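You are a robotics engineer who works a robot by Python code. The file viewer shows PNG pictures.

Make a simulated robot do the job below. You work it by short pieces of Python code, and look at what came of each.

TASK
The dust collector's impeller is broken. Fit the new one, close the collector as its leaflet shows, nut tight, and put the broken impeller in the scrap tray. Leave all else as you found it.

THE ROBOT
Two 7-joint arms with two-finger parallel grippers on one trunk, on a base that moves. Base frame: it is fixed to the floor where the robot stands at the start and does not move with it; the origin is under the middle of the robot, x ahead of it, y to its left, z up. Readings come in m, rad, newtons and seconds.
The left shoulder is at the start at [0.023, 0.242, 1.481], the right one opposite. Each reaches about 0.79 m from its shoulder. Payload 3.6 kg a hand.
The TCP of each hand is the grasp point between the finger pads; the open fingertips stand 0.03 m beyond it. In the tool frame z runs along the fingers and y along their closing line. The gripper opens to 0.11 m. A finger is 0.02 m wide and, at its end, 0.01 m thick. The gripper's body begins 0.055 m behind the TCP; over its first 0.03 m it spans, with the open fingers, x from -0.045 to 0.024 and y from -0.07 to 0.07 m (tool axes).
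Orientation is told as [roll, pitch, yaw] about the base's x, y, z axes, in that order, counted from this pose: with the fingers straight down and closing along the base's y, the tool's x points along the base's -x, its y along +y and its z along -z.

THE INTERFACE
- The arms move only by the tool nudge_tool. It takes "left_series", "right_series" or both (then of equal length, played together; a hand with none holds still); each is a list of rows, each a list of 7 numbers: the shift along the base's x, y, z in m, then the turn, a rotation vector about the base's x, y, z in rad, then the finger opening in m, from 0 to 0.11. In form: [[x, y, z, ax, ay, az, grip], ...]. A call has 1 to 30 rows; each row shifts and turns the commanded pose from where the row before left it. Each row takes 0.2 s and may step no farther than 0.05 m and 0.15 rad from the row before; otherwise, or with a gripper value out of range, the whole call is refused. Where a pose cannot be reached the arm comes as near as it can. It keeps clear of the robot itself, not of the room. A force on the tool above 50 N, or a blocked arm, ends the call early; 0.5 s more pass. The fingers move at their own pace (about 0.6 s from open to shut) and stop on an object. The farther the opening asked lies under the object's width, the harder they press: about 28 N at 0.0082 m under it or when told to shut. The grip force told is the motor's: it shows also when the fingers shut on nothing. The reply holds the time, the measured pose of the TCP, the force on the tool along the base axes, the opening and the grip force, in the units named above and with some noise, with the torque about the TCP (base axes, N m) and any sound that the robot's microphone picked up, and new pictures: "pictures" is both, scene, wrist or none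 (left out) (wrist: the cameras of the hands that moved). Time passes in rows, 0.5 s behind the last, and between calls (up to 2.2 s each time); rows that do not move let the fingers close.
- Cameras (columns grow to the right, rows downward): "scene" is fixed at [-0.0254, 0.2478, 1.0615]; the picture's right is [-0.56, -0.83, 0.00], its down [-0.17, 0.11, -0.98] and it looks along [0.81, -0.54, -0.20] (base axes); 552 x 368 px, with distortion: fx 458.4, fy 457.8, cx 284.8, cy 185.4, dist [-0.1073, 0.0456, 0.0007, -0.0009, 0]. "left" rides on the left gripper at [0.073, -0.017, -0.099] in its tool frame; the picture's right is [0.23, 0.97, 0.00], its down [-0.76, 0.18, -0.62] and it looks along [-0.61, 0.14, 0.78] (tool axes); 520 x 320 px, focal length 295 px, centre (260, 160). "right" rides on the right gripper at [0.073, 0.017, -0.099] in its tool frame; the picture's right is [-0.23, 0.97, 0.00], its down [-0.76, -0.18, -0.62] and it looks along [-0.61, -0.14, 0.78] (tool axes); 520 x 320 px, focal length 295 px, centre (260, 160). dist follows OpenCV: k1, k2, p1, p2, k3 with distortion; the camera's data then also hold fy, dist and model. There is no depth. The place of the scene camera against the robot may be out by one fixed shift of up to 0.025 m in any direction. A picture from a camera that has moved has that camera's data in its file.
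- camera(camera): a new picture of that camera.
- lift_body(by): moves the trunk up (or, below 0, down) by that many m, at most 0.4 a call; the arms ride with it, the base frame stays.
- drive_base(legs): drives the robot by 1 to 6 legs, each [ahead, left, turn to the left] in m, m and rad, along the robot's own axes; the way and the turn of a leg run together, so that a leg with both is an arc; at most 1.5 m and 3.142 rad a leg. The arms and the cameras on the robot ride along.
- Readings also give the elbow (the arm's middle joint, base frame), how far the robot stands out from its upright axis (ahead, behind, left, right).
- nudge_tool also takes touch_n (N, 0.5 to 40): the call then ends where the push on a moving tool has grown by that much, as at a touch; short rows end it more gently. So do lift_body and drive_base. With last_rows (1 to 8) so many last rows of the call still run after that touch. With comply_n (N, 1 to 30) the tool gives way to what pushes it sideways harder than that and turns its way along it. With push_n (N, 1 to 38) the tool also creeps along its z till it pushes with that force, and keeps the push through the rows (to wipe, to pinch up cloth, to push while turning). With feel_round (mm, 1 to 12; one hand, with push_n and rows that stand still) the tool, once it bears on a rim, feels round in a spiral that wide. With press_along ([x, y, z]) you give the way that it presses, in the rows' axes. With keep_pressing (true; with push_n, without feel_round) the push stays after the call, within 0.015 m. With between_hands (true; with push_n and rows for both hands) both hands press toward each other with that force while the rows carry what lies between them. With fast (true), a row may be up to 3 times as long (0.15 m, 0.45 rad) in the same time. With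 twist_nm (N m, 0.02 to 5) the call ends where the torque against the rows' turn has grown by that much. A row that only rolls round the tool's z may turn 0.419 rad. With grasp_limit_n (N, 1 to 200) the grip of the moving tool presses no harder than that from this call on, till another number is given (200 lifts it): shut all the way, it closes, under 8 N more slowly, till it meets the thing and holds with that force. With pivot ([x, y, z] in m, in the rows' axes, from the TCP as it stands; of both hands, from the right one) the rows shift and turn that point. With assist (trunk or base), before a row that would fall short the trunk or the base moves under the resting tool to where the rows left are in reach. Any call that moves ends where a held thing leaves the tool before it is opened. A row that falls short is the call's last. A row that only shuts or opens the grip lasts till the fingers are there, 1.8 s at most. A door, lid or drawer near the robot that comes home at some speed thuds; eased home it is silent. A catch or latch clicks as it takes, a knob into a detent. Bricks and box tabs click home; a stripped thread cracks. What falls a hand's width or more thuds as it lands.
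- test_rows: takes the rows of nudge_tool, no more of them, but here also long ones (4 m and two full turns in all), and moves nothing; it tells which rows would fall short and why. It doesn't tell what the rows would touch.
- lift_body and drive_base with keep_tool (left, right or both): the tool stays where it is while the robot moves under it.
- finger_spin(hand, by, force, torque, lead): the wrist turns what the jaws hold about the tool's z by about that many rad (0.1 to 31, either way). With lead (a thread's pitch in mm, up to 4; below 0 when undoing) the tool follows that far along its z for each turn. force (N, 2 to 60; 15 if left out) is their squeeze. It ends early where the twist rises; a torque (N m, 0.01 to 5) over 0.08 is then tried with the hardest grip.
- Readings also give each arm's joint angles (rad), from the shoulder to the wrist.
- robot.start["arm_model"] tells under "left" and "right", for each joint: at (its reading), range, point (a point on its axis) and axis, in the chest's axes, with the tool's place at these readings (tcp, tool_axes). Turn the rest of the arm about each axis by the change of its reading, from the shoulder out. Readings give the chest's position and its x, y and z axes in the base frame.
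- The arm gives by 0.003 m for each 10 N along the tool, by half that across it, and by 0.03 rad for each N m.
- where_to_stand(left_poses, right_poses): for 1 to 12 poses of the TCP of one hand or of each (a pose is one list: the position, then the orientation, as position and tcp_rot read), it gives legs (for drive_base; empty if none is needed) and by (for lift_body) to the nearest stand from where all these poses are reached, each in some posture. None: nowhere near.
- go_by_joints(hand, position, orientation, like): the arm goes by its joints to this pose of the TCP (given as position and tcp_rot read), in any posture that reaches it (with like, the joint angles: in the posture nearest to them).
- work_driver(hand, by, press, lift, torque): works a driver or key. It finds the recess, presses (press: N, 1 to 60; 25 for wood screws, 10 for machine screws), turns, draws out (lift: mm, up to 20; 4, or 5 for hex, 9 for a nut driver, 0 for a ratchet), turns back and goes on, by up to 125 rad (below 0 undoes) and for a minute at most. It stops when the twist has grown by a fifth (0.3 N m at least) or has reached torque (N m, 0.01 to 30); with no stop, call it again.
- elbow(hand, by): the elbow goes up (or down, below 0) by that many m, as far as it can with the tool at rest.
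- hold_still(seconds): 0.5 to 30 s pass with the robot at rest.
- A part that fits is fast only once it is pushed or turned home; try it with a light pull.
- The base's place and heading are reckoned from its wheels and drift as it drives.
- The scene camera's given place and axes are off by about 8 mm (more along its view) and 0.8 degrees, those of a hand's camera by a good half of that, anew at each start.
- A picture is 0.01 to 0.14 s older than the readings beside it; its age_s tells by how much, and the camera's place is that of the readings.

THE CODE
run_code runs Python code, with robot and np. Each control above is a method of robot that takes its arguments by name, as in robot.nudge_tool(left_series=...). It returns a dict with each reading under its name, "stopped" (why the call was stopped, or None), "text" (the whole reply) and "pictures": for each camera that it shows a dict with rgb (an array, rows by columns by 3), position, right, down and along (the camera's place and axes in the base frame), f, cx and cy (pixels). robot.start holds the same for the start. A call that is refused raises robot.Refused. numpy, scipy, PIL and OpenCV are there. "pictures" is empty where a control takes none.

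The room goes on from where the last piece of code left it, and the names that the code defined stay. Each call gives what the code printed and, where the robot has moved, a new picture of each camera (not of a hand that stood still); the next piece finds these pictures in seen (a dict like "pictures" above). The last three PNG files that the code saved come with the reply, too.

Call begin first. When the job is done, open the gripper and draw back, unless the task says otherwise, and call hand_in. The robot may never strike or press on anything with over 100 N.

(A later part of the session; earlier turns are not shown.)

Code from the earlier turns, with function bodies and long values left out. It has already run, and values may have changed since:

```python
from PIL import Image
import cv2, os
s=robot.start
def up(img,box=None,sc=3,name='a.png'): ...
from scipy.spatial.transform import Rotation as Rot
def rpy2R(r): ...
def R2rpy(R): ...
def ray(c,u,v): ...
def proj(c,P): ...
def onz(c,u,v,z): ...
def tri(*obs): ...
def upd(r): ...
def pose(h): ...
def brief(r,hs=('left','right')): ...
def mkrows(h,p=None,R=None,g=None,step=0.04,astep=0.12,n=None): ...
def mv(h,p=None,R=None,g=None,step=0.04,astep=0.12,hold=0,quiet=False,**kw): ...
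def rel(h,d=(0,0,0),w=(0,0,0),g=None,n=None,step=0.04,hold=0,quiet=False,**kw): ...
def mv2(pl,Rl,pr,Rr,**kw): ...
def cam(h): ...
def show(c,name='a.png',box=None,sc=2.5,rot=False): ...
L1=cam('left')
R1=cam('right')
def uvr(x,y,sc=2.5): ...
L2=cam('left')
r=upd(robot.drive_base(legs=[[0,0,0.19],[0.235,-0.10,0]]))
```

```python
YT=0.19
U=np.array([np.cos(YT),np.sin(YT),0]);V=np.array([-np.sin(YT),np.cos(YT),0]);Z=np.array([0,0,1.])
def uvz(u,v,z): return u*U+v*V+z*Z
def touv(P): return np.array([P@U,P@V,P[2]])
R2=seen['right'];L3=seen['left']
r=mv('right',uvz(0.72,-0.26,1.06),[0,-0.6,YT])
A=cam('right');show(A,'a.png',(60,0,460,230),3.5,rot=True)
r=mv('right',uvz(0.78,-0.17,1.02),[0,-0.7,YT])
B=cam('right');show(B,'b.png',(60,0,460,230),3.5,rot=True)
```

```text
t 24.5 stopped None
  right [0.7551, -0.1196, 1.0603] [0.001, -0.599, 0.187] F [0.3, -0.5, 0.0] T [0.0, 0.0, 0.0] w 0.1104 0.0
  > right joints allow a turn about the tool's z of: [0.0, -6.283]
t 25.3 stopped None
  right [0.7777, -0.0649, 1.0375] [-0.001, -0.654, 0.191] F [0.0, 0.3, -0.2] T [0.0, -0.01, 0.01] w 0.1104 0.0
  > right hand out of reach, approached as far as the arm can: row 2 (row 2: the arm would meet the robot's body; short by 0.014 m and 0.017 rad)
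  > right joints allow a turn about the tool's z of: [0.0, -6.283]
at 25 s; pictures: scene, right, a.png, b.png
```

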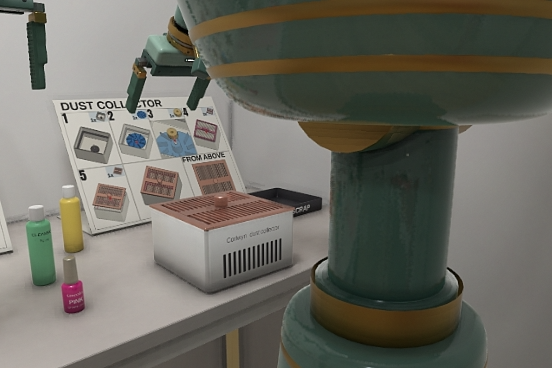

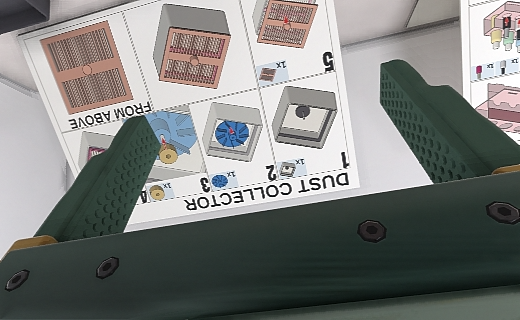

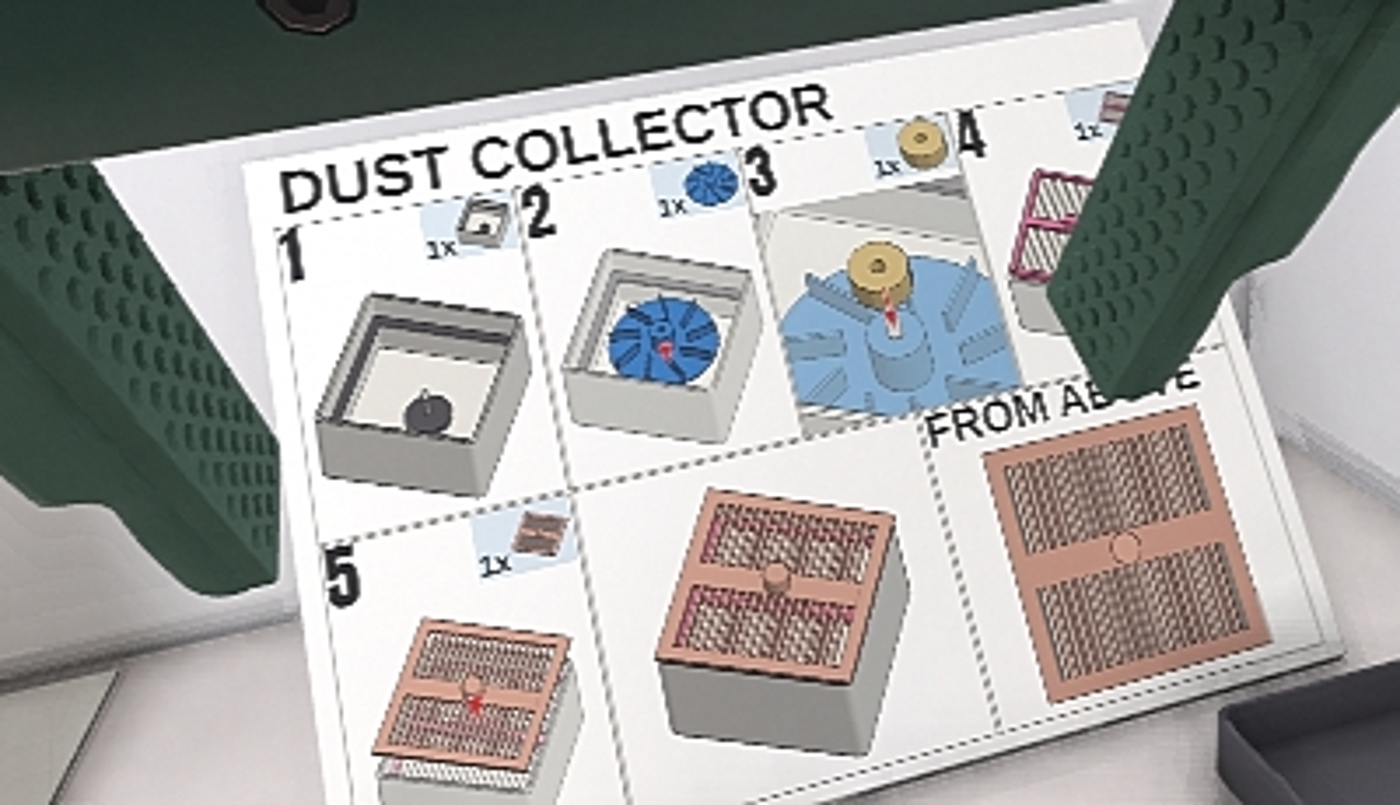

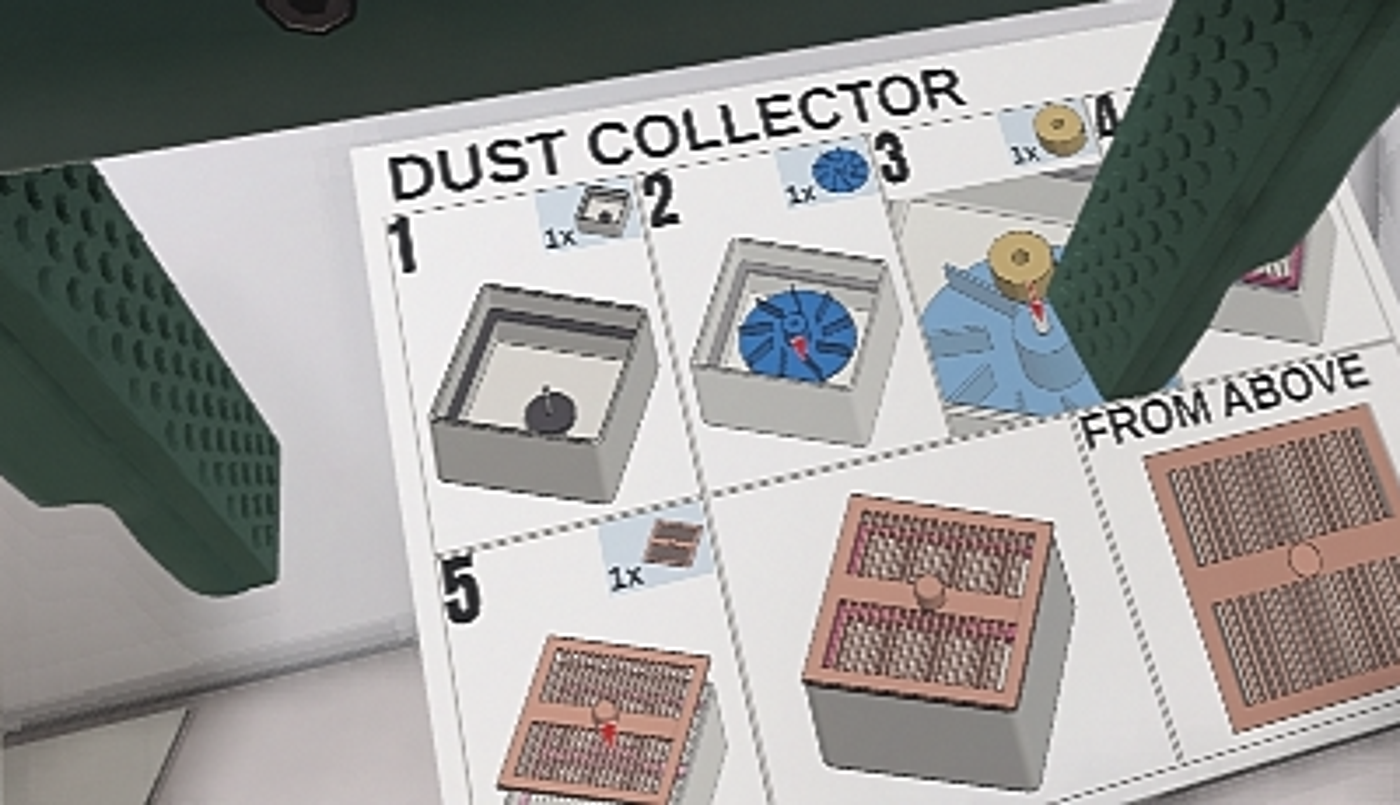

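```python
DB=[]
def snap(h,tag=''):
    r=upd(robot.camera(camera=h)) if False else robot.camera(camera=h)
    c=r['pictures'][h]; c['hand']=h; c['tag']=tag; DB.append(c); return c
r=mv('right',uvz(0.76,-0.36,1.05),[0,-0.62,YT])
A=snap('right','leaf');show(A,'a.png',(60,0,460,230),3.5,rot=True)
r=mv('right',uvz(0.58,-0.26,1.04),[0,0,YT])
B=snap('right','c0');show(B,'b.png',(0,0,520,240),2.7,rot=True)
print(robot.camera(camera='right').keys())
print(robot.test_rows(right_series=[[0,0.0,0,0,0,1.57,0.11],[0,0,0,0,0,1.57,0.11]])['text'])
```

```text
t 26.5 stopped None
  right [0.8159, -0.2086, 1.0506] [0.002, -0.623, 0.196] F [-0.8, 1.2, 0.8] T [0.01, 0.03, -0.02] w 0.1104 0.0
  > right joints allow a turn about the tool's z of: [0.0, -5.934]
t 28.2 stopped None
  right [0.621, -0.1475, 1.0378] [-0.006, -0.001, 0.189] F [0.7, -0.1, 0.0] T [0.0, -0.01, 0.0] w 0.1104 0.0
  > right joints allow a turn about the tool's z of: [0.524, -6.109]
dict_keys(['stopped', 'text', 'taken', 'pictures'])
every row is in reach
at 28 s; pictures: scene, right, a.png, b.png
```

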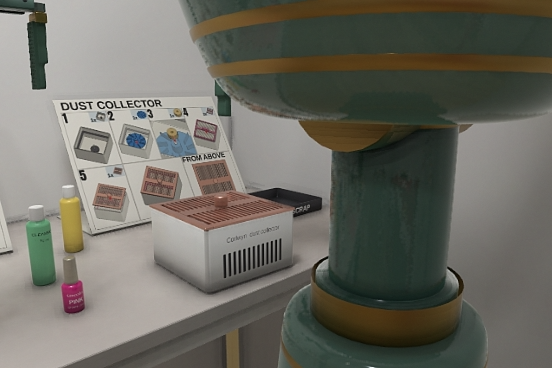

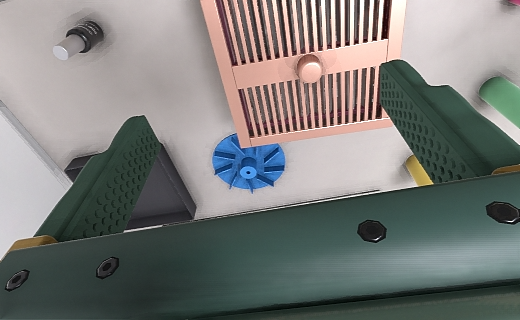

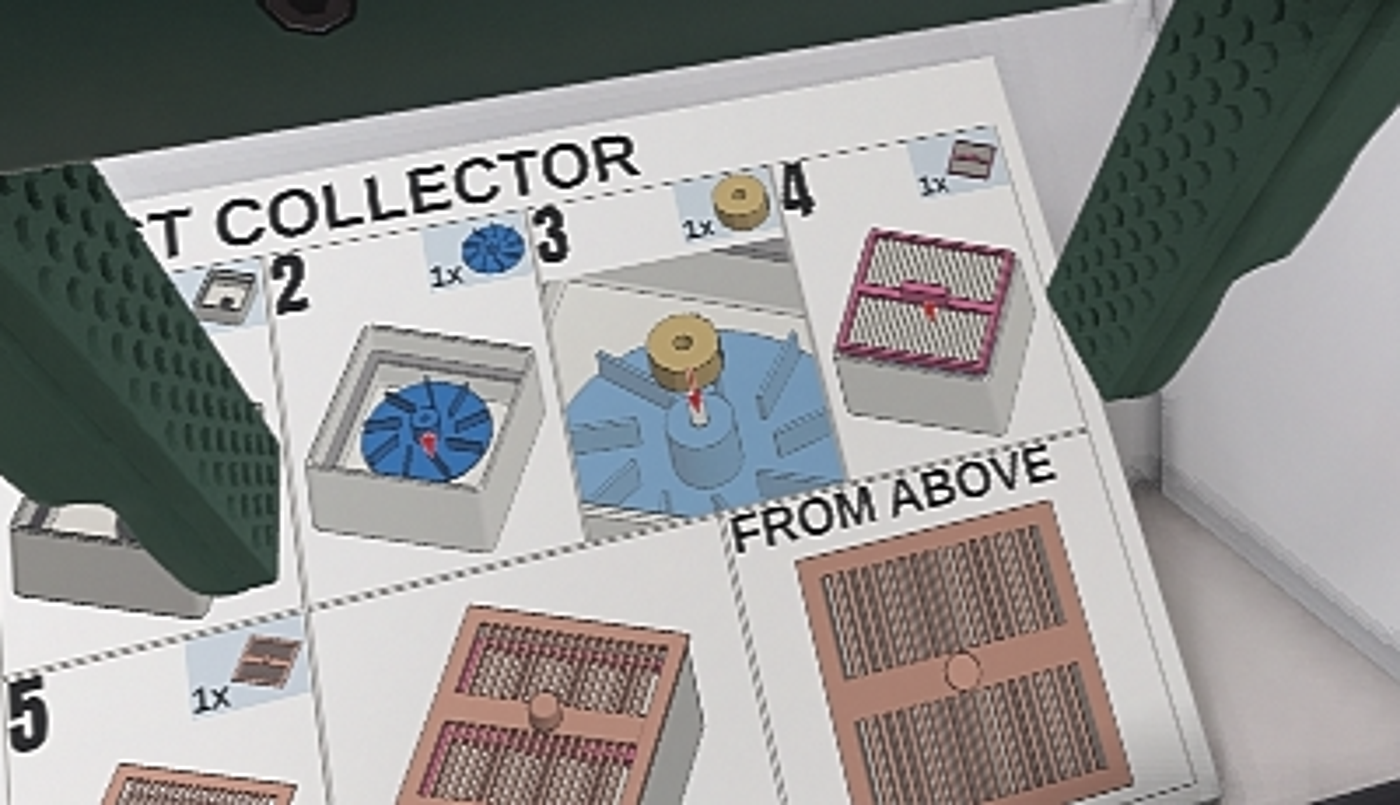

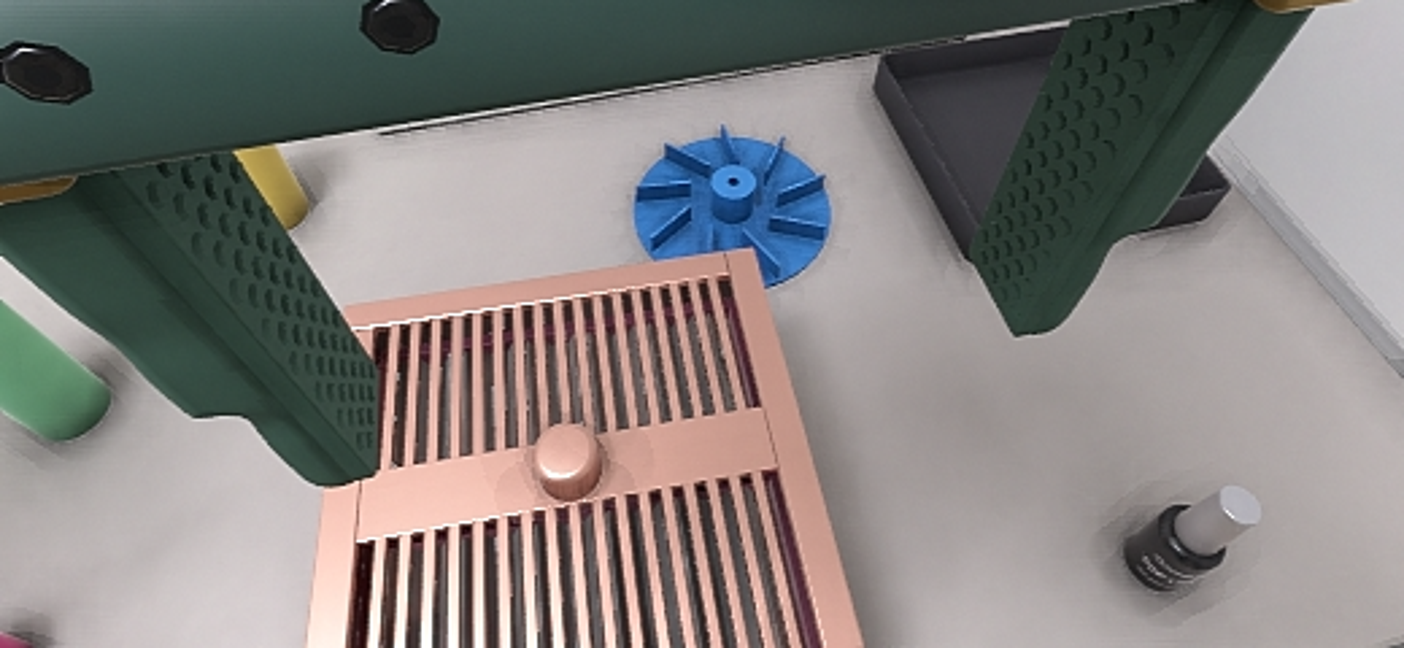

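```python
# nominal mounts from a picture + pose
def mount(c,p,R):
    return R.T@(np.array(c['position'])-p), R.T@np.stack([c['right'],c['down'],c['along']],1)
MNT={'right':mount(s['pictures']['right'],np.array(s['right_position']),rpy2R(s['right_tcp_rot'])),
     'left':mount(s['pictures']['left'],np.array(s['left_position']),rpy2R(s['left_tcp_rot']))}
print(MNT)
def viewpose(h,T,rpy,dist,px=(265,85)):
    R=rpy2R(rpy);t,M=MNT[h]
    d=M@np.array([(px[0]-260)/295.1,(px[1]-160)/295.1,1]);d/=np.linalg.norm(d)
    return np.array(T)-R@(t+d*dist)
C=np.array([0.655,-0.1,0.85])
views=[]
for yaw,dist in [(0,0.38),(0.8,0.36),(1.57,0.36),(2.4,0.36),(3.1,0.36)]:
    rpy=[0,0,YT+yaw];p=viewpose('right',C,rpy,dist);print(p)
    r=mv('right',p,rpy,hold=1)
    views.append(snap('right','cal%.1f'%yaw))
def sheet(cs,name,box=(0,0,520,220),sc=1.5,cols=2):
    ims=[Image.fromarray(c['rgb']).crop(box) for c in cs]
    w,h=int(ims[0].width*sc),int(ims[0].height*sc)
    o=Image.new('RGB',(w*cols,h*((len(ims)+cols-1)//cols)))
    for i,im in enumerate(ims): o.paste(im.resize((w,h),Image.BICUBIC),(w*(i%cols),h*(i//cols)))
    o.save(name)
sheet(views,'a.png')
```

```text
{'right': (array([ 0.0744,  0.0174, -0.1009]), array([[-0.2291, -0.7619, -0.6058],
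       [ 0.9734, -0.18  , -0.1417],
       [-0.001 , -0.6222,  0.7828]])), 'left': (array([ 0.0737, -0.0154, -0.0995]), array([[ 0.2279, -0.7618, -0.6064],
       [ 0.9737,  0.1779,  0.1423],
       [-0.0005, -0.623 ,  0.7822]]))}
[ 0.5754 -0.1032  1.0956]
t 29.2 stopped None
  right [0.5774, -0.1042, 1.094] [-0.004, -0.001, 0.187] F [0.4, 0.1, 0.8] T [-0.01, 0.04, 0.01] w 0.1104 0.1
  > right hand out of reach, approached as far as the arm can: row 3 (row 3: joint 6, 7 at its end (1 is at the shoulder); short by 0.006 m and 0.0 rad)
  > right joints allow a turn about the tool's z of: [0.0, -6.283]
[ 0.6075 -0.1535  1.0774]
t 31.0 stopped None
  right [0.6075, -0.1545, 1.0773] [0.009, 0.005, 0.991] F [0.1, -0.8, 0.8] T [0.0, 0.03, -0.02] w 0.1104 0.0
  > right joints allow a turn about the tool's z of: [1.047, -5.236]
[ 0.6581 -0.1714  1.0774]
t 32.9 stopped None
  right [0.6568, -0.1725, 1.0773] [-0.001, -0.006, 1.763] F [-0.5, 0.6, 0.9] T [-0.03, 0.0, 0.0] w 0.1104 0.1
  > right joints allow a turn about the tool's z of: [1.92, -4.363]
[ 0.7098 -0.1459  1.0774]
t 35.0 stopped None
  right [0.7121, -0.1435, 1.0783] [0.003, 0.0, 2.589] F [0.2, 1.1, 0.5] T [0.0, 0.02, 0.0] w 0.1104 0.0
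  > right joints allow a turn about the tool's z of: [2.967, -3.491]
[ 0.7265 -0.0998  1.0774]
t 36.8 stopped None
  right [0.7259, -0.1, 1.0757] [-0.007, 0.004, -2.995] F [-0.6, -0.2, 1.0] T [-0.02, -0.01, 0.03] w 0.1104 0.1
  > right joints allow a turn about the tool's z of: [2.618, -2.793]
at 37 s; pictures: scene, right, a.png
```

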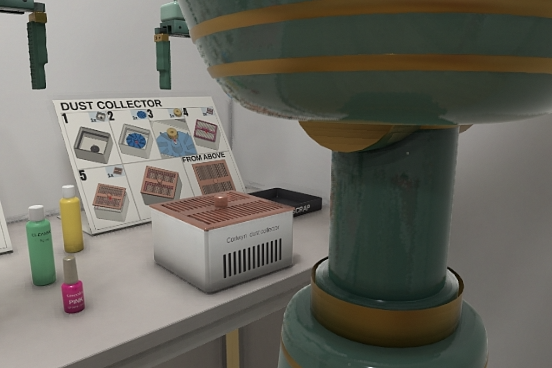

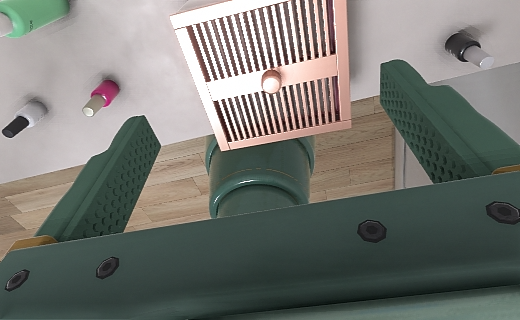

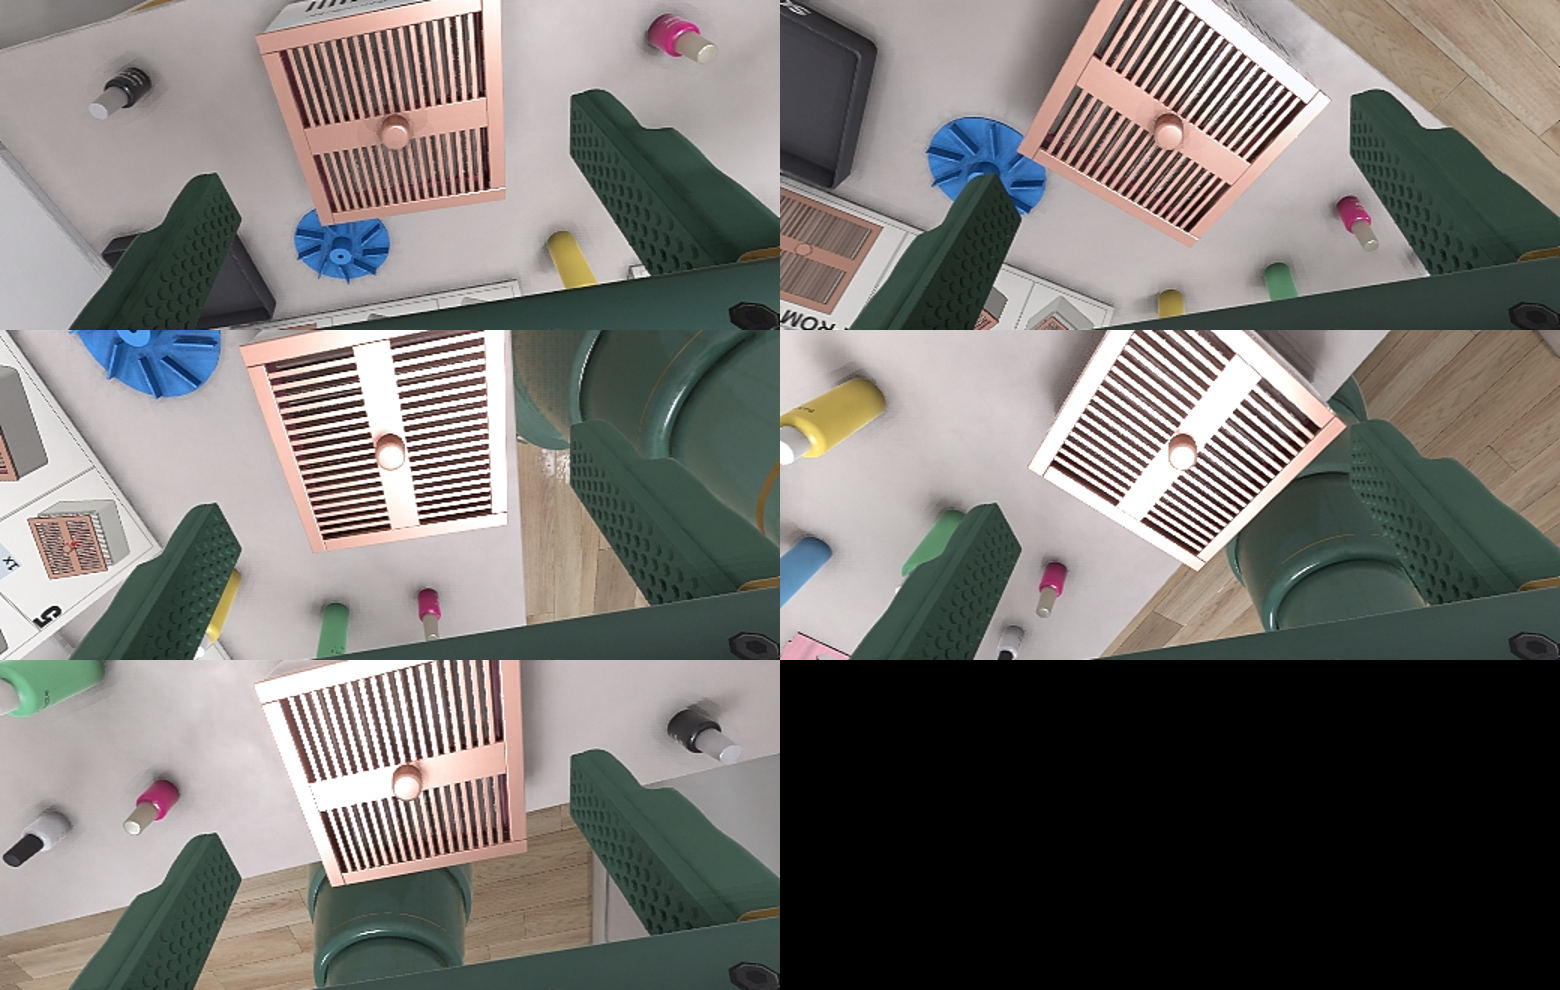

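```python
from PIL import ImageDraw
def P_(i,x,y): return ((x-780*(i%2))/1.5,(y-330*(i//2))/1.5)
obs=[(0,'FR',257,35),(0,'BR',323,225),(0,'BL',505,199),(0,'hub',341,256),(0,'bk',99,111),(0,'pk',707,54),
(1,'BR',1019,153),(1,'BL',1194,247),(1,'FL',1330,98),(1,'pk',1371,243),
(2,'BR',240,346),(2,'BL',314,553),(2,'FL',506,525),
(3,'BL',1028,467),(3,'FL',1198,571),(3,'FR',1345,425),(3,'pk',1045,611),
(4,'BL',254,684),(4,'FL',333,885),(4,'FR',526,852),(4,'pk',131,828),(4,'bk',731,753)]
OB=[[views[i],n,*P_(i,x,y)] for i,n,x,y in obs]
OB+=[[B,'BR',520-752/2.7,240-248/2.7],[B,'hub',520-733/2.7,240-181/2.7],[B,'bk',520-1239/2.7,240-506/2.7],[R2,'BR',286,102.5],[R2,'BL',448,76],[R2,'hub',281,141]]
def crops(OB,name,hw=10,sc=10,cols=7):
    w=2*hw*sc;o=Image.new('RGB',(w*cols,w*((len(OB)+cols-1)//cols)))
    for k,(c,n,u,v) in enumerate(OB):
        im=Image.fromarray(c['rgb']).transform((w,w),Image.AFFINE,(1/sc,0,u-hw,0,1/sc,v-hw),Image.BICUBIC)
        d=ImageDraw.Draw(im);m=w//2
        for a,b in [((m-14,m),(m-4,m)),((m+4,m),(m+14,m)),((m,m-14),(m,m-4)),((m,m+4),(m,m+14))]: d.line([a,b],fill=(0,255,0))
        d.text((3,3),'%d %s'%(k,n),fill=(255,255,0));d.rectangle([0,0,w,w],outline=(0,0,0))
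        o.paste(im,(w*(k%cols),w*(k//cols)))
    o.save(name)
crops(OB,'a.png')
```

```text
at 37 s; pictures: a.png
```

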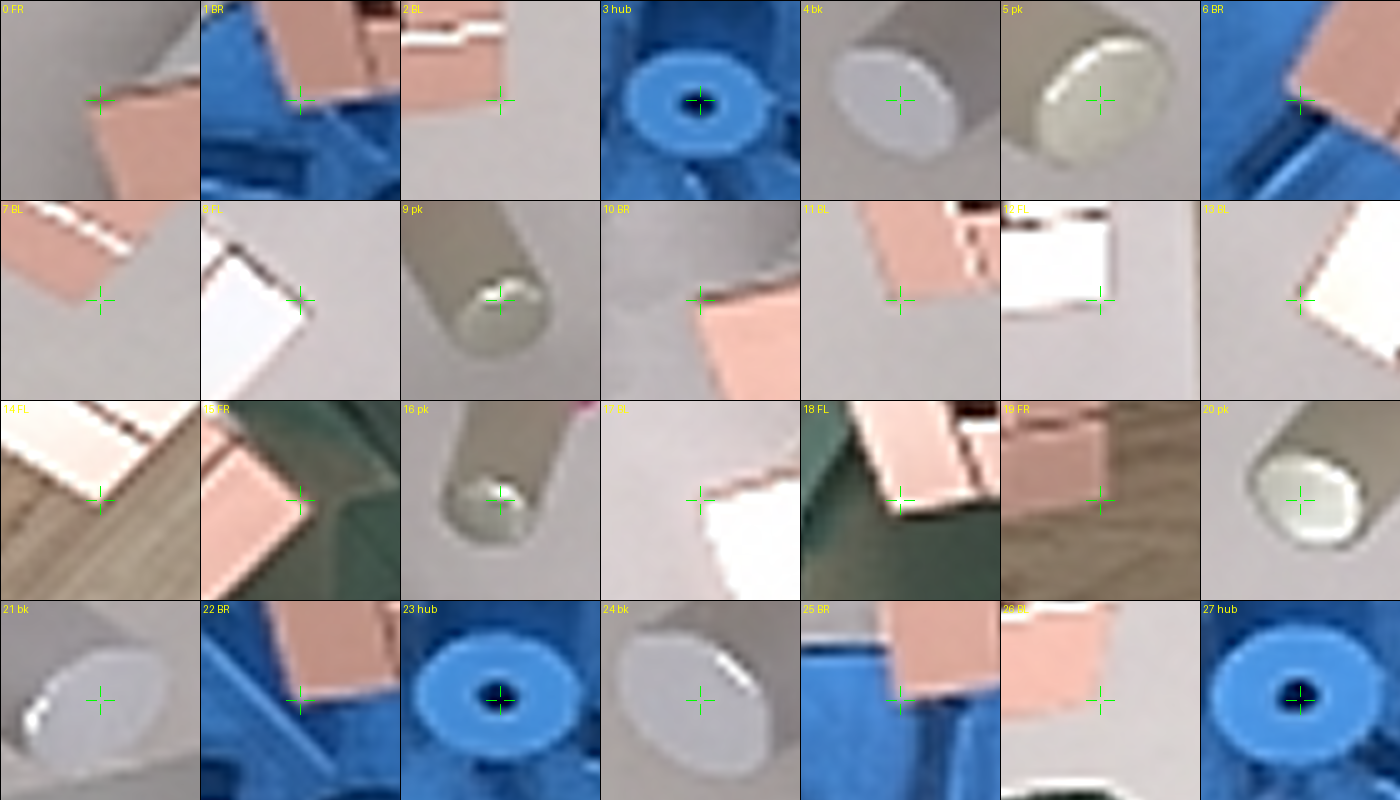

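```python
off=[(-1.2,.8),(-.7,1),(.5,.5),(-.3,.3),(-.4,.4),(.3,.3),(-1.6,-1.2),(-2,1),(1.2,1.3),(.2,1.8),(-.7,.8),(-.5,.8),(.8,.2),(-.4,.6),(.1,.6),(1.6,1),(-1.3,1.3),(-.3,.3),(-.5,1.6),(1,.3),(.8,0),(-.5,.8),(-.7,.4),(-.3,-.4),(-.5,.3),(-.7,0),(.2,.8),(-.3,-.5)]
for o,d in zip(OB,off): o[2]+=d[0];o[3]+=d[1]
from scipy.optimize import least_squares
def corr(c,x):
    M=np.stack([c['right'],c['down'],c['along']],1)
    M2=M@Rot.from_rotvec(x[3:6]).as_matrix()
    d=dict(c);d['position']=np.array(c['position'])+M@x[:3];d['right'],d['down'],d['along']=M2.T
    return d
def ba(OB):
    names=sorted({o[1] for o in OB})
    X0=np.concatenate([tri(*[(c,u,v) for c,n,u,v in OB if n==nm])[0] for nm in names])
    def f(x):
        res=[]
        for c,n,u,v in OB:
            i=names.index(n);res+=list(proj(corr(c,x),x[6+3*i:9+3*i])[0]-[u,v])
        return np.r_[res,x[:3]/0.004*0.5,x[3:6]/0.008*0.5]
    x0=np.r_[np.zeros(6),X0];print('rms0',np.sqrt(np.mean(f(x0)**2)))
    o=least_squares(f,x0,x_scale=0.001);print('rms',np.sqrt(np.mean(o.fun**2)),'mount',o.x[:6])
    cov=np.linalg.inv(o.jac.T@o.jac)*np.mean(o.fun**2);print('sd',np.sqrt(np.diag(cov))[:9])
    print(np.round(o.fun[:-6].reshape(-1,2).T,1))
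    return o.x[:6],{n:o.x[6+3*i:9+3*i] for i,n in enumerate(names)}
XR,PT=ba(OB)
for n,p in PT.items(): print(n,p,touv(p))
cen=(PT['FL']+PT['FR']+PT['BL']+PT['BR'])/4;print(cen,touv(cen))
for a,b in [('FR','FL'),('BR','BL'),('FR','BR'),('FL','BL')]:
    d=PT[b]-PT[a];print(a,b,np.linalg.norm(d),np.arctan2(d[1],d[0]))
print('knob',tri(*[(corr(views[i],XR),*P_(i,x,y)) for i,x,y in [(0,397,135),(1,1168,135),(2,391,457),(3,1182,455),(4,407,786)]]))
```

```text
rms0 1.3885992943154346
rms 0.4015084517108013 mount [ 0.0007  0.0036  0.0054 -0.0018 -0.0068  0.0031]
sd [0.0007 0.0021 0.0025 0.0028 0.002  0.0025 0.0004 0.0005 0.0034]
[[-0.2 -0.2 -0.4  0.1 -0.2 -0.5  0.5  0.4  0.2  1.  -0.   0.6  0.6 -0.1  0.3  0.3  0.4 -0.6 -0.1 -0.9 -0.3 -0.3 -0.1 -0.1 -0.1  0.4 -0.3 -0. ]
 [ 0.2  0.   0.5  0.1 -0.2  0.1 -0.3  0.3  0.7  0.4 -0.4  0.1 -0.1 -0.8 -0.9 -0.6 -0.6  0.4  0.1  0.5 -0.1 -0.1  0.3 -0.   0.3  0.2 -0.2 -0.1]]
BL [ 0.7317 -0.01    0.8629] [ 0.7167 -0.148   0.8629]
BR [ 0.7558 -0.178   0.8601] [ 0.7086 -0.3175  0.8601]
FL [ 0.5646 -0.0338  0.8634] [ 0.5481 -0.1398  0.8634]
FR [ 0.5865 -0.2002  0.8627] [ 0.5381 -0.3074  0.8627]
bk [ 0.6461 -0.3559  0.8337] [ 0.5673 -0.4715  0.8337]
hub [ 0.8616 -0.1797  0.7816] [ 0.8121 -0.3392  0.7816]
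pk [0.622  0.1377 0.8342] [0.6368 0.0177 0.8342]
[ 0.6597 -0.1055  0.8623] [ 0.6279 -0.2282  0.8623]
FR FL 0.16785698151060294 1.701349447777354
BR BL 0.16978217396223058 1.7131252014692615
FR BR 0.1708135952954338 0.1304423676244183
FL BL 0.16880658671096122 0.14164635145409374
knob (array([ 0.6596, -0.1049,  0.8759]), [0.0015, 0.0016, 0.0004, 0.0008, 0.0009])
at 37 s; pictures: none, as the robot has not moved
```

```python
def topdown(c,z,u0,u1,v0,v1,res=0.001,grid=0.1):
    us=np.arange(u1,u0,-res)-res/2;vs=np.arange(v1,v0,-res)-res/2
    UU,VV=np.meshgrid(us,vs,indexing='ij')
    P=UU[...,None]*U+VV[...,None]*V+z*Z-np.array(c['position'])
    d=P@np.array(c['along']);d[d<1e-3]=1e-3
    mx=(c['f']*(P@np.array(c['right']))/d+c['cx']-0.5).astype(np.float32);my=(c['f']*(P@np.array(c['down']))/d+c['cy']-0.5).astype(np.float32)
    im=Image.fromarray(cv2.remap(c['rgb'],mx,my,cv2.INTER_CUBIC))
    if grid:
        dr=ImageDraw.Draw(im)
        for u in np.arange(np.ceil(u0/grid)*grid,u1,grid):
            y=(u1-u)/res;dr.line([(0,y),(im.width,y)],fill=(0,200,0));dr.text((2,y),'%.3f'%u,fill=(255,0,0))
        for v in np.arange(np.ceil(v0/grid)*grid,v1,grid):
            x=(v1-v)/res;dr.line([(x,0),(x,im.height)],fill=(0,200,0));dr.text((x+2,2),'%.3f'%v,fill=(255,0,0))
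    return im
topdown(L1,0.75,0.45,1.0,-0.35,0.7,0.0008).save('a.png')
topdown(corr(R1,XR),0.75,0.45,1.0,-0.7,0.1,0.0008).save('b.png')
```

```text
at 37 s; pictures: a.png, b.png
```

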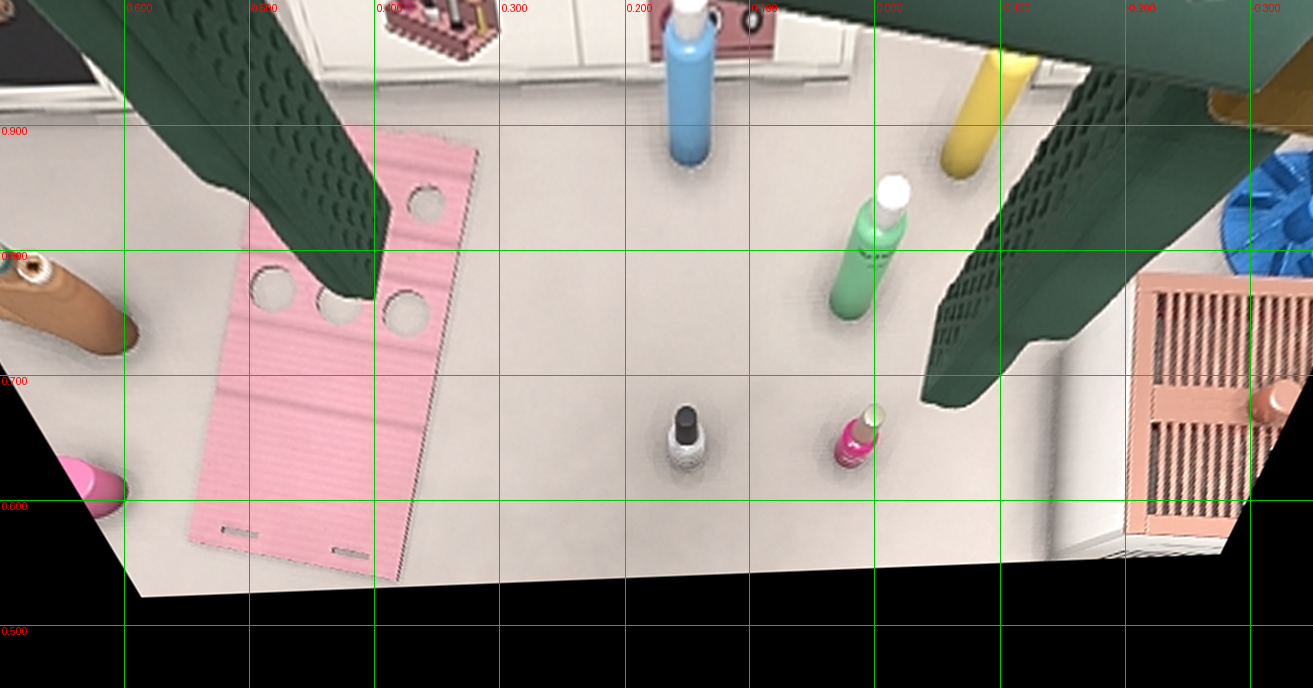

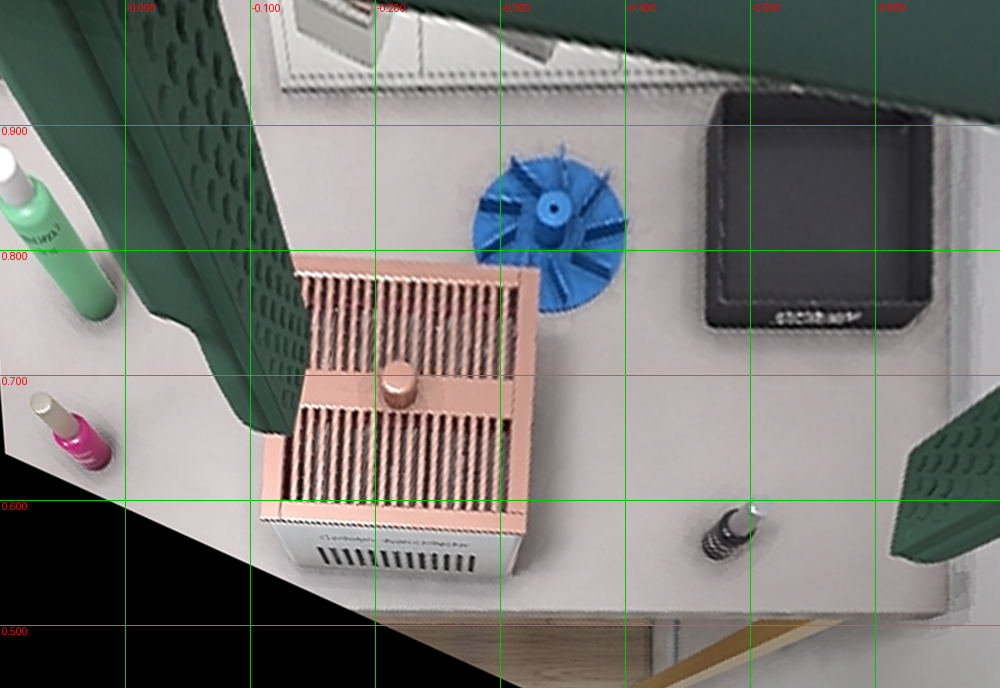

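```python
def body(r): print('  chest',r['chest position'],'out',r['stands out'],'elbL',touv(np.array(r['left_elbow'])),'elbR',touv(np.array(r['right_elbow'])),'base',r['robot x, y, heading'])
r=mv('right',uvz(0.62,-0.46,1.06),[0,0,YT+1.57]);body(r)
r=upd(robot.lift_body(by=-0.1));brief(r);body(r)
C=np.array([0.6597,-0.1055,0.862])
lv=[]
for yaw,dist in [(0,0.33),(-0.8,0.33),(-1.57,0.33)]:
    rpy=[0,0,YT+yaw];p=viewpose('left',C,rpy,dist,(255,85));print(p)
    t=robot.test_rows(left_series=mkrows('left',p,rpy))['text'];print(t)
    r=mv('left',p,rpy,hold=1);body(r)
    lv.append(snap('left','cal%.1f'%yaw))
sheet(lv,'a.png')
```

```text
t 39.9 stopped None
  right [0.6963, -0.3346, 1.061] [0.007, -0.003, 1.757] F [0.0, 0.2, -0.7] T [-0.01, 0.01, -0.02] w 0.1104 0.0
  > right joints allow a turn about the tool's z of: [2.618, -3.84]
  chest [0.261, -0.0533, 1.418] out [0.451, 0.32, 0.5, 0.458] elbL [0.4368 0.3208 1.232 ] elbR [ 0.3513 -0.4702  1.1446] base [0.2532, -0.0556, 0.189]
t 41.6 stopped None
  left [0.5893, 0.2132, 0.9802] [0.002, 0.0, 0.185] F [0.1, 0.1, 0.1] T [0.01, -0.01, 0.0] w 0.1099 0.0
  right [0.6943, -0.3352, 0.9616] [0.007, -0.001, 1.759] F [1.0, 0.6, -0.1] T [-0.01, 0.02, -0.01] w 0.1104 0.0
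  chest [0.2724, -0.0519, 1.3185] out [0.45, 0.32, 0.519, 0.459] elbL [0.4748 0.3471 1.1946] elbR [ 0.3547 -0.4717  1.0404] base [0.2532, -0.0556, 0.189]
[ 0.6032 -0.1269  1.0633]
every row is in reach
t 44.0 stopped None
  left [0.6046, -0.1243, 1.0614] [0.004, 0.003, 0.185] F [-0.6, -0.2, 1.4] T [-0.02, 0.0, -0.02] w 0.1099 0.0
  > left joints allow a turn about the tool's z of: [5.585, -0.698]
  chest [0.2728, -0.0514, 1.319] out [0.451, 0.32, 0.305, 0.458] elbL [0.572  0.0525 1.2373] elbR [ 0.3566 -0.4682  1.0404] base [0.2532, -0.0556, 0.189]
[ 0.6049 -0.0799  1.0633]
every row is in reach
t 45.8 stopped None
  left [0.6041, -0.0808, 1.0663] [-0.004, -0.002, -0.61] F [0.5, 0.6, -0.4] T [0.02, -0.01, -0.02] w 0.1099 0.0
  > left joints allow a turn about the tool's z of: [4.887, -1.571]
  chest [0.274, -0.0516, 1.3194] out [0.451, 0.32, 0.298, 0.459] elbL [0.5702 0.0932 1.2141] elbR [ 0.3497 -0.4659  1.0417] base [0.2532, -0.0556, 0.189]
[ 0.6382 -0.049   1.0633]
every row is in reach
t 47.9 stopped None
  left [0.6365, -0.0504, 1.0611] [-0.002, 0.003, -1.378] F [-0.1, -0.6, 1.0] T [0.04, 0.0, 0.03] w 0.1099 0.0
  > left joints allow a turn about the tool's z of: [4.014, -2.443]
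  chest [0.2739, -0.0517, 1.3192] out [0.451, 0.32, 0.3, 0.459] elbL [0.5618 0.1069 1.1868] elbR [ 0.3559 -0.4697  1.0413] base [0.2532, -0.0556, 0.189]
at 48 s; pictures: scene, right, left, a.png
```

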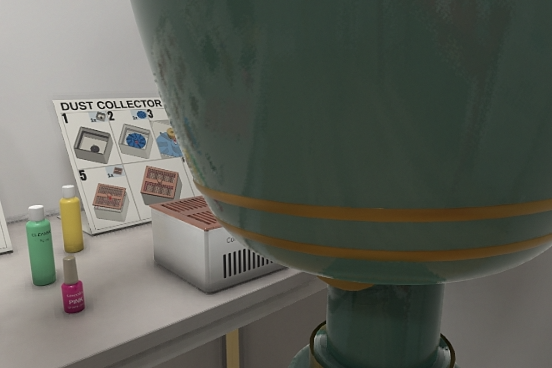

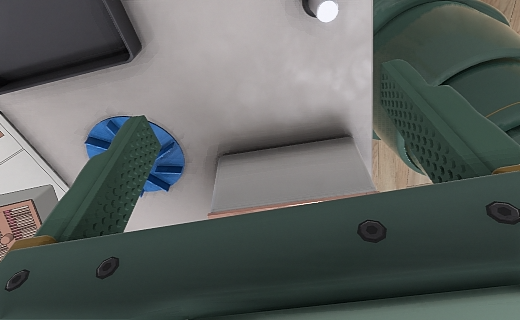

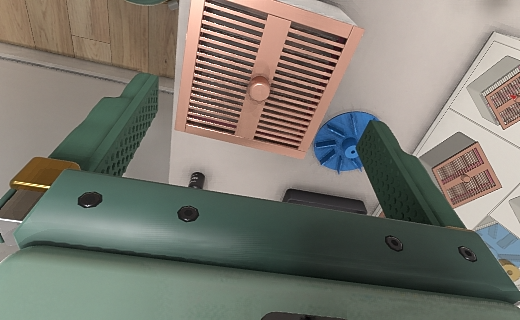

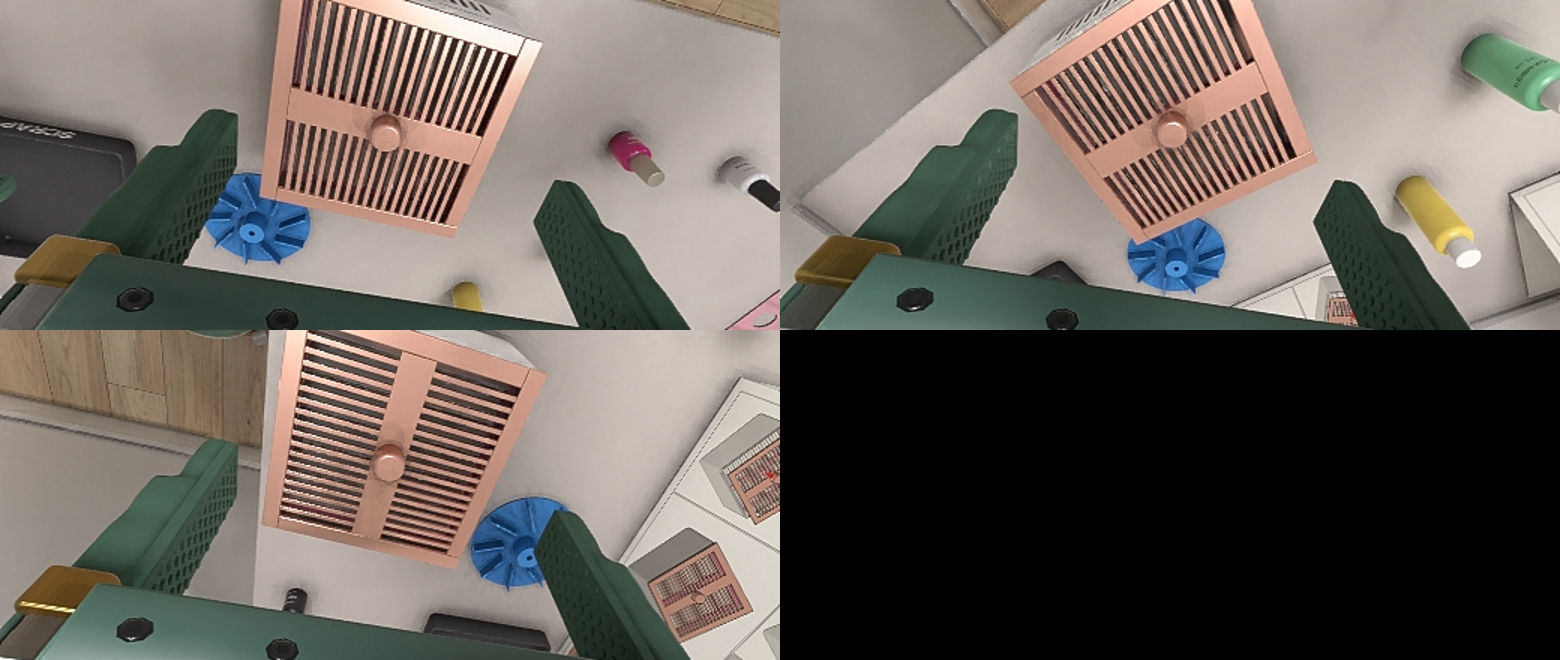

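```python
obs=[(0,'FL',543,42),(0,'BL',455,238),(0,'BR',260,196),(0,'hub',252,233),(0,'pk',656,179),
(1,'FR',1009,81),(1,'BR',1139,243),(1,'BL',1317,161),(1,'hub',1177,269),
(2,'BL',547,374),(2,'BR',457,569),(2,'FR',262,524),(2,'hub',528,558)]
OBL=[[lv[i],n,*P_(i,x,y)] for i,n,x,y in obs]
crops(OBL,'a.png')
```

```text
at 48 s; pictures: a.png
```

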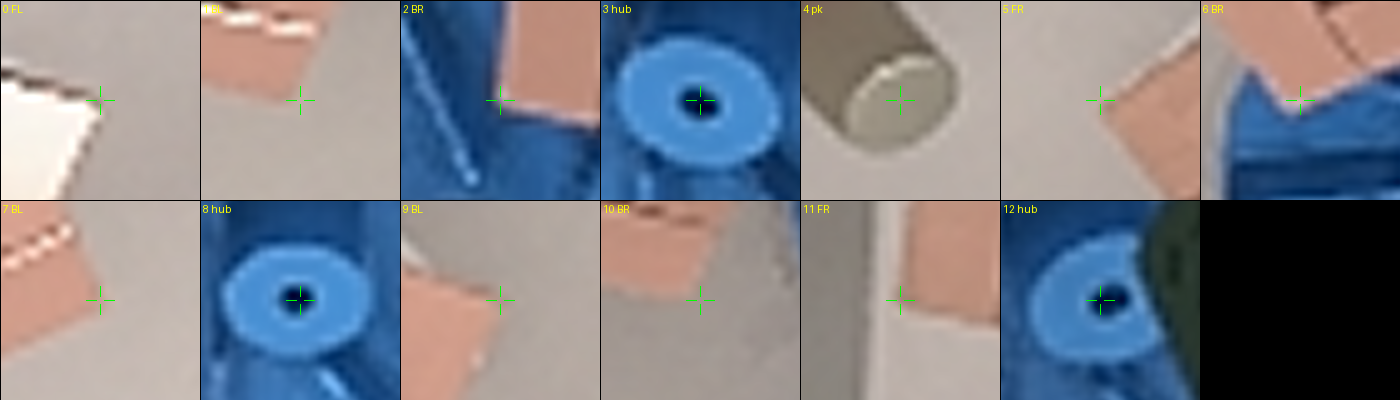

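```python
off=[(.4,.5),(-1,.5),(-.4,.6),(-.1,.3),(.2,.3),(-.1,1.3),(-1.1,1.6),(.5,.5),(-.3,0),(.6,.5),(-1.2,.3),(-.2,.8),(.8,-.2)]
for o,d in zip(OBL,off): o[2]+=d[0];o[3]+=d[1]
R2['hand']='right'
def ba2(OB,pri={}):
    names=sorted({o[1] for o in OB})
    X0=np.concatenate([tri(*[(c,u,v) for c,n,u,v in OB if n==nm])[0] for nm in names])
    def f(x):
        res=[]
        for c,n,u,v in OB:
            i=names.index(n);m=x[:6] if c['hand']=='right' else x[6:12]
            res+=list(proj(corr(c,m),x[12+3*i:15+3*i])[0]-[u,v])
        ex=[(x[14+3*names.index(n)]-z)/0.0007*0.5 for n,z in pri.items()]
        return np.r_[res,x[:12]/np.array([.003]*3+[.006]*3+[.003]*3+[.006]*3)*0.5,ex]
    x0=np.r_[np.zeros(12),X0]
    o=least_squares(f,x0,x_scale=0.001);print('rms',np.sqrt(np.mean(o.fun**2)),'mount',o.x[:12])
    return {'right':o.x[:6],'left':o.x[6:12]},{n:o.x[12+3*i:15+3*i] for i,n in enumerate(names)}
XC,PT=ba2(OB+OBL)
for n,p in PT.items(): print(n,p,touv(p))
cen=(PT['FL']+PT['FR']+PT['BL']+PT['BR'])/4;print(cen,touv(cen))
for a,b in [('FR','FL'),('BR','BL'),('FR','BR'),('FL','BL')]:
    d=PT[b]-PT[a];print(a,b,np.linalg.norm(d),np.arctan2(d[1],d[0]))
def cc(c): return corr(c,XC[c['hand']])
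YC=0.136
def fine(h,p,R=None,tol=0.0006,n=3,**kw):
    for i in range(n):
        r=mv(h,p,R,hold=1,quiet=True,**kw)
        if r['stopped'] or np.linalg.norm(pose(h)[0]-p)<tol: break
    brief(r,(h,));return r
r=mv('left',[cen[0],cen[1],0.97],[0,0,YC],g=0.045,quiet=True)
r=fine('left',[cen[0],cen[1],0.93],[0,0,YC]);body(r)
A=snap('left');show(A,'a.png',(130,0,390,200),4)
```

```text
rms 0.5206298865336879 mount [ 0.0008  0.0007  0.009  -0.0007 -0.0056 -0.     -0.0034  0.001  -0.0066  0.0069  0.0012  0.0086]
BL [ 0.7313 -0.0089  0.8562] [ 0.7165 -0.1469  0.8562]
BR [ 0.7558 -0.1776  0.8547] [ 0.7087 -0.3172  0.8547]
FL [ 0.5636 -0.0331  0.8568] [ 0.5472 -0.1389  0.8568]
FR [ 0.5862 -0.2007  0.8559] [ 0.5378 -0.3078  0.8559]
bk [ 0.6469 -0.3569  0.8275] [ 0.5679 -0.4727  0.8275]
hub [ 0.8573 -0.1784  0.7813] [ 0.8082 -0.3371  0.7813]
pk [0.621  0.1384 0.8282] [0.636  0.0186 0.8282]
[ 0.6592 -0.1051  0.8559] [ 0.6275 -0.2277  0.8559]
FR FL 0.16916692173991768 1.704909350161798
BR BL 0.1704821793107879 1.7149698572671546
FR BR 0.17115528975962382 0.13523034854745963
FL BL 0.16944363370482393 0.1429281267086899
t 52.8 stopped None
  left [0.6582, -0.1068, 0.9308] [0.004, 0.003, 0.14] F [-0.3, -0.5, 0.7] T [-0.03, -0.01, 0.01] w 0.045 0.0
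  > left joints allow a turn about the tool's z of: [4.712, -1.222]
  chest [0.274, -0.052, 1.3196] out [0.451, 0.32, 0.306, 0.459] elbL [0.5221 0.0391 1.147 ] elbR [ 0.3553 -0.4707  1.0404] base [0.2532, -0.0556, 0.189]
at 53 s; pictures: scene, left, a.png
```

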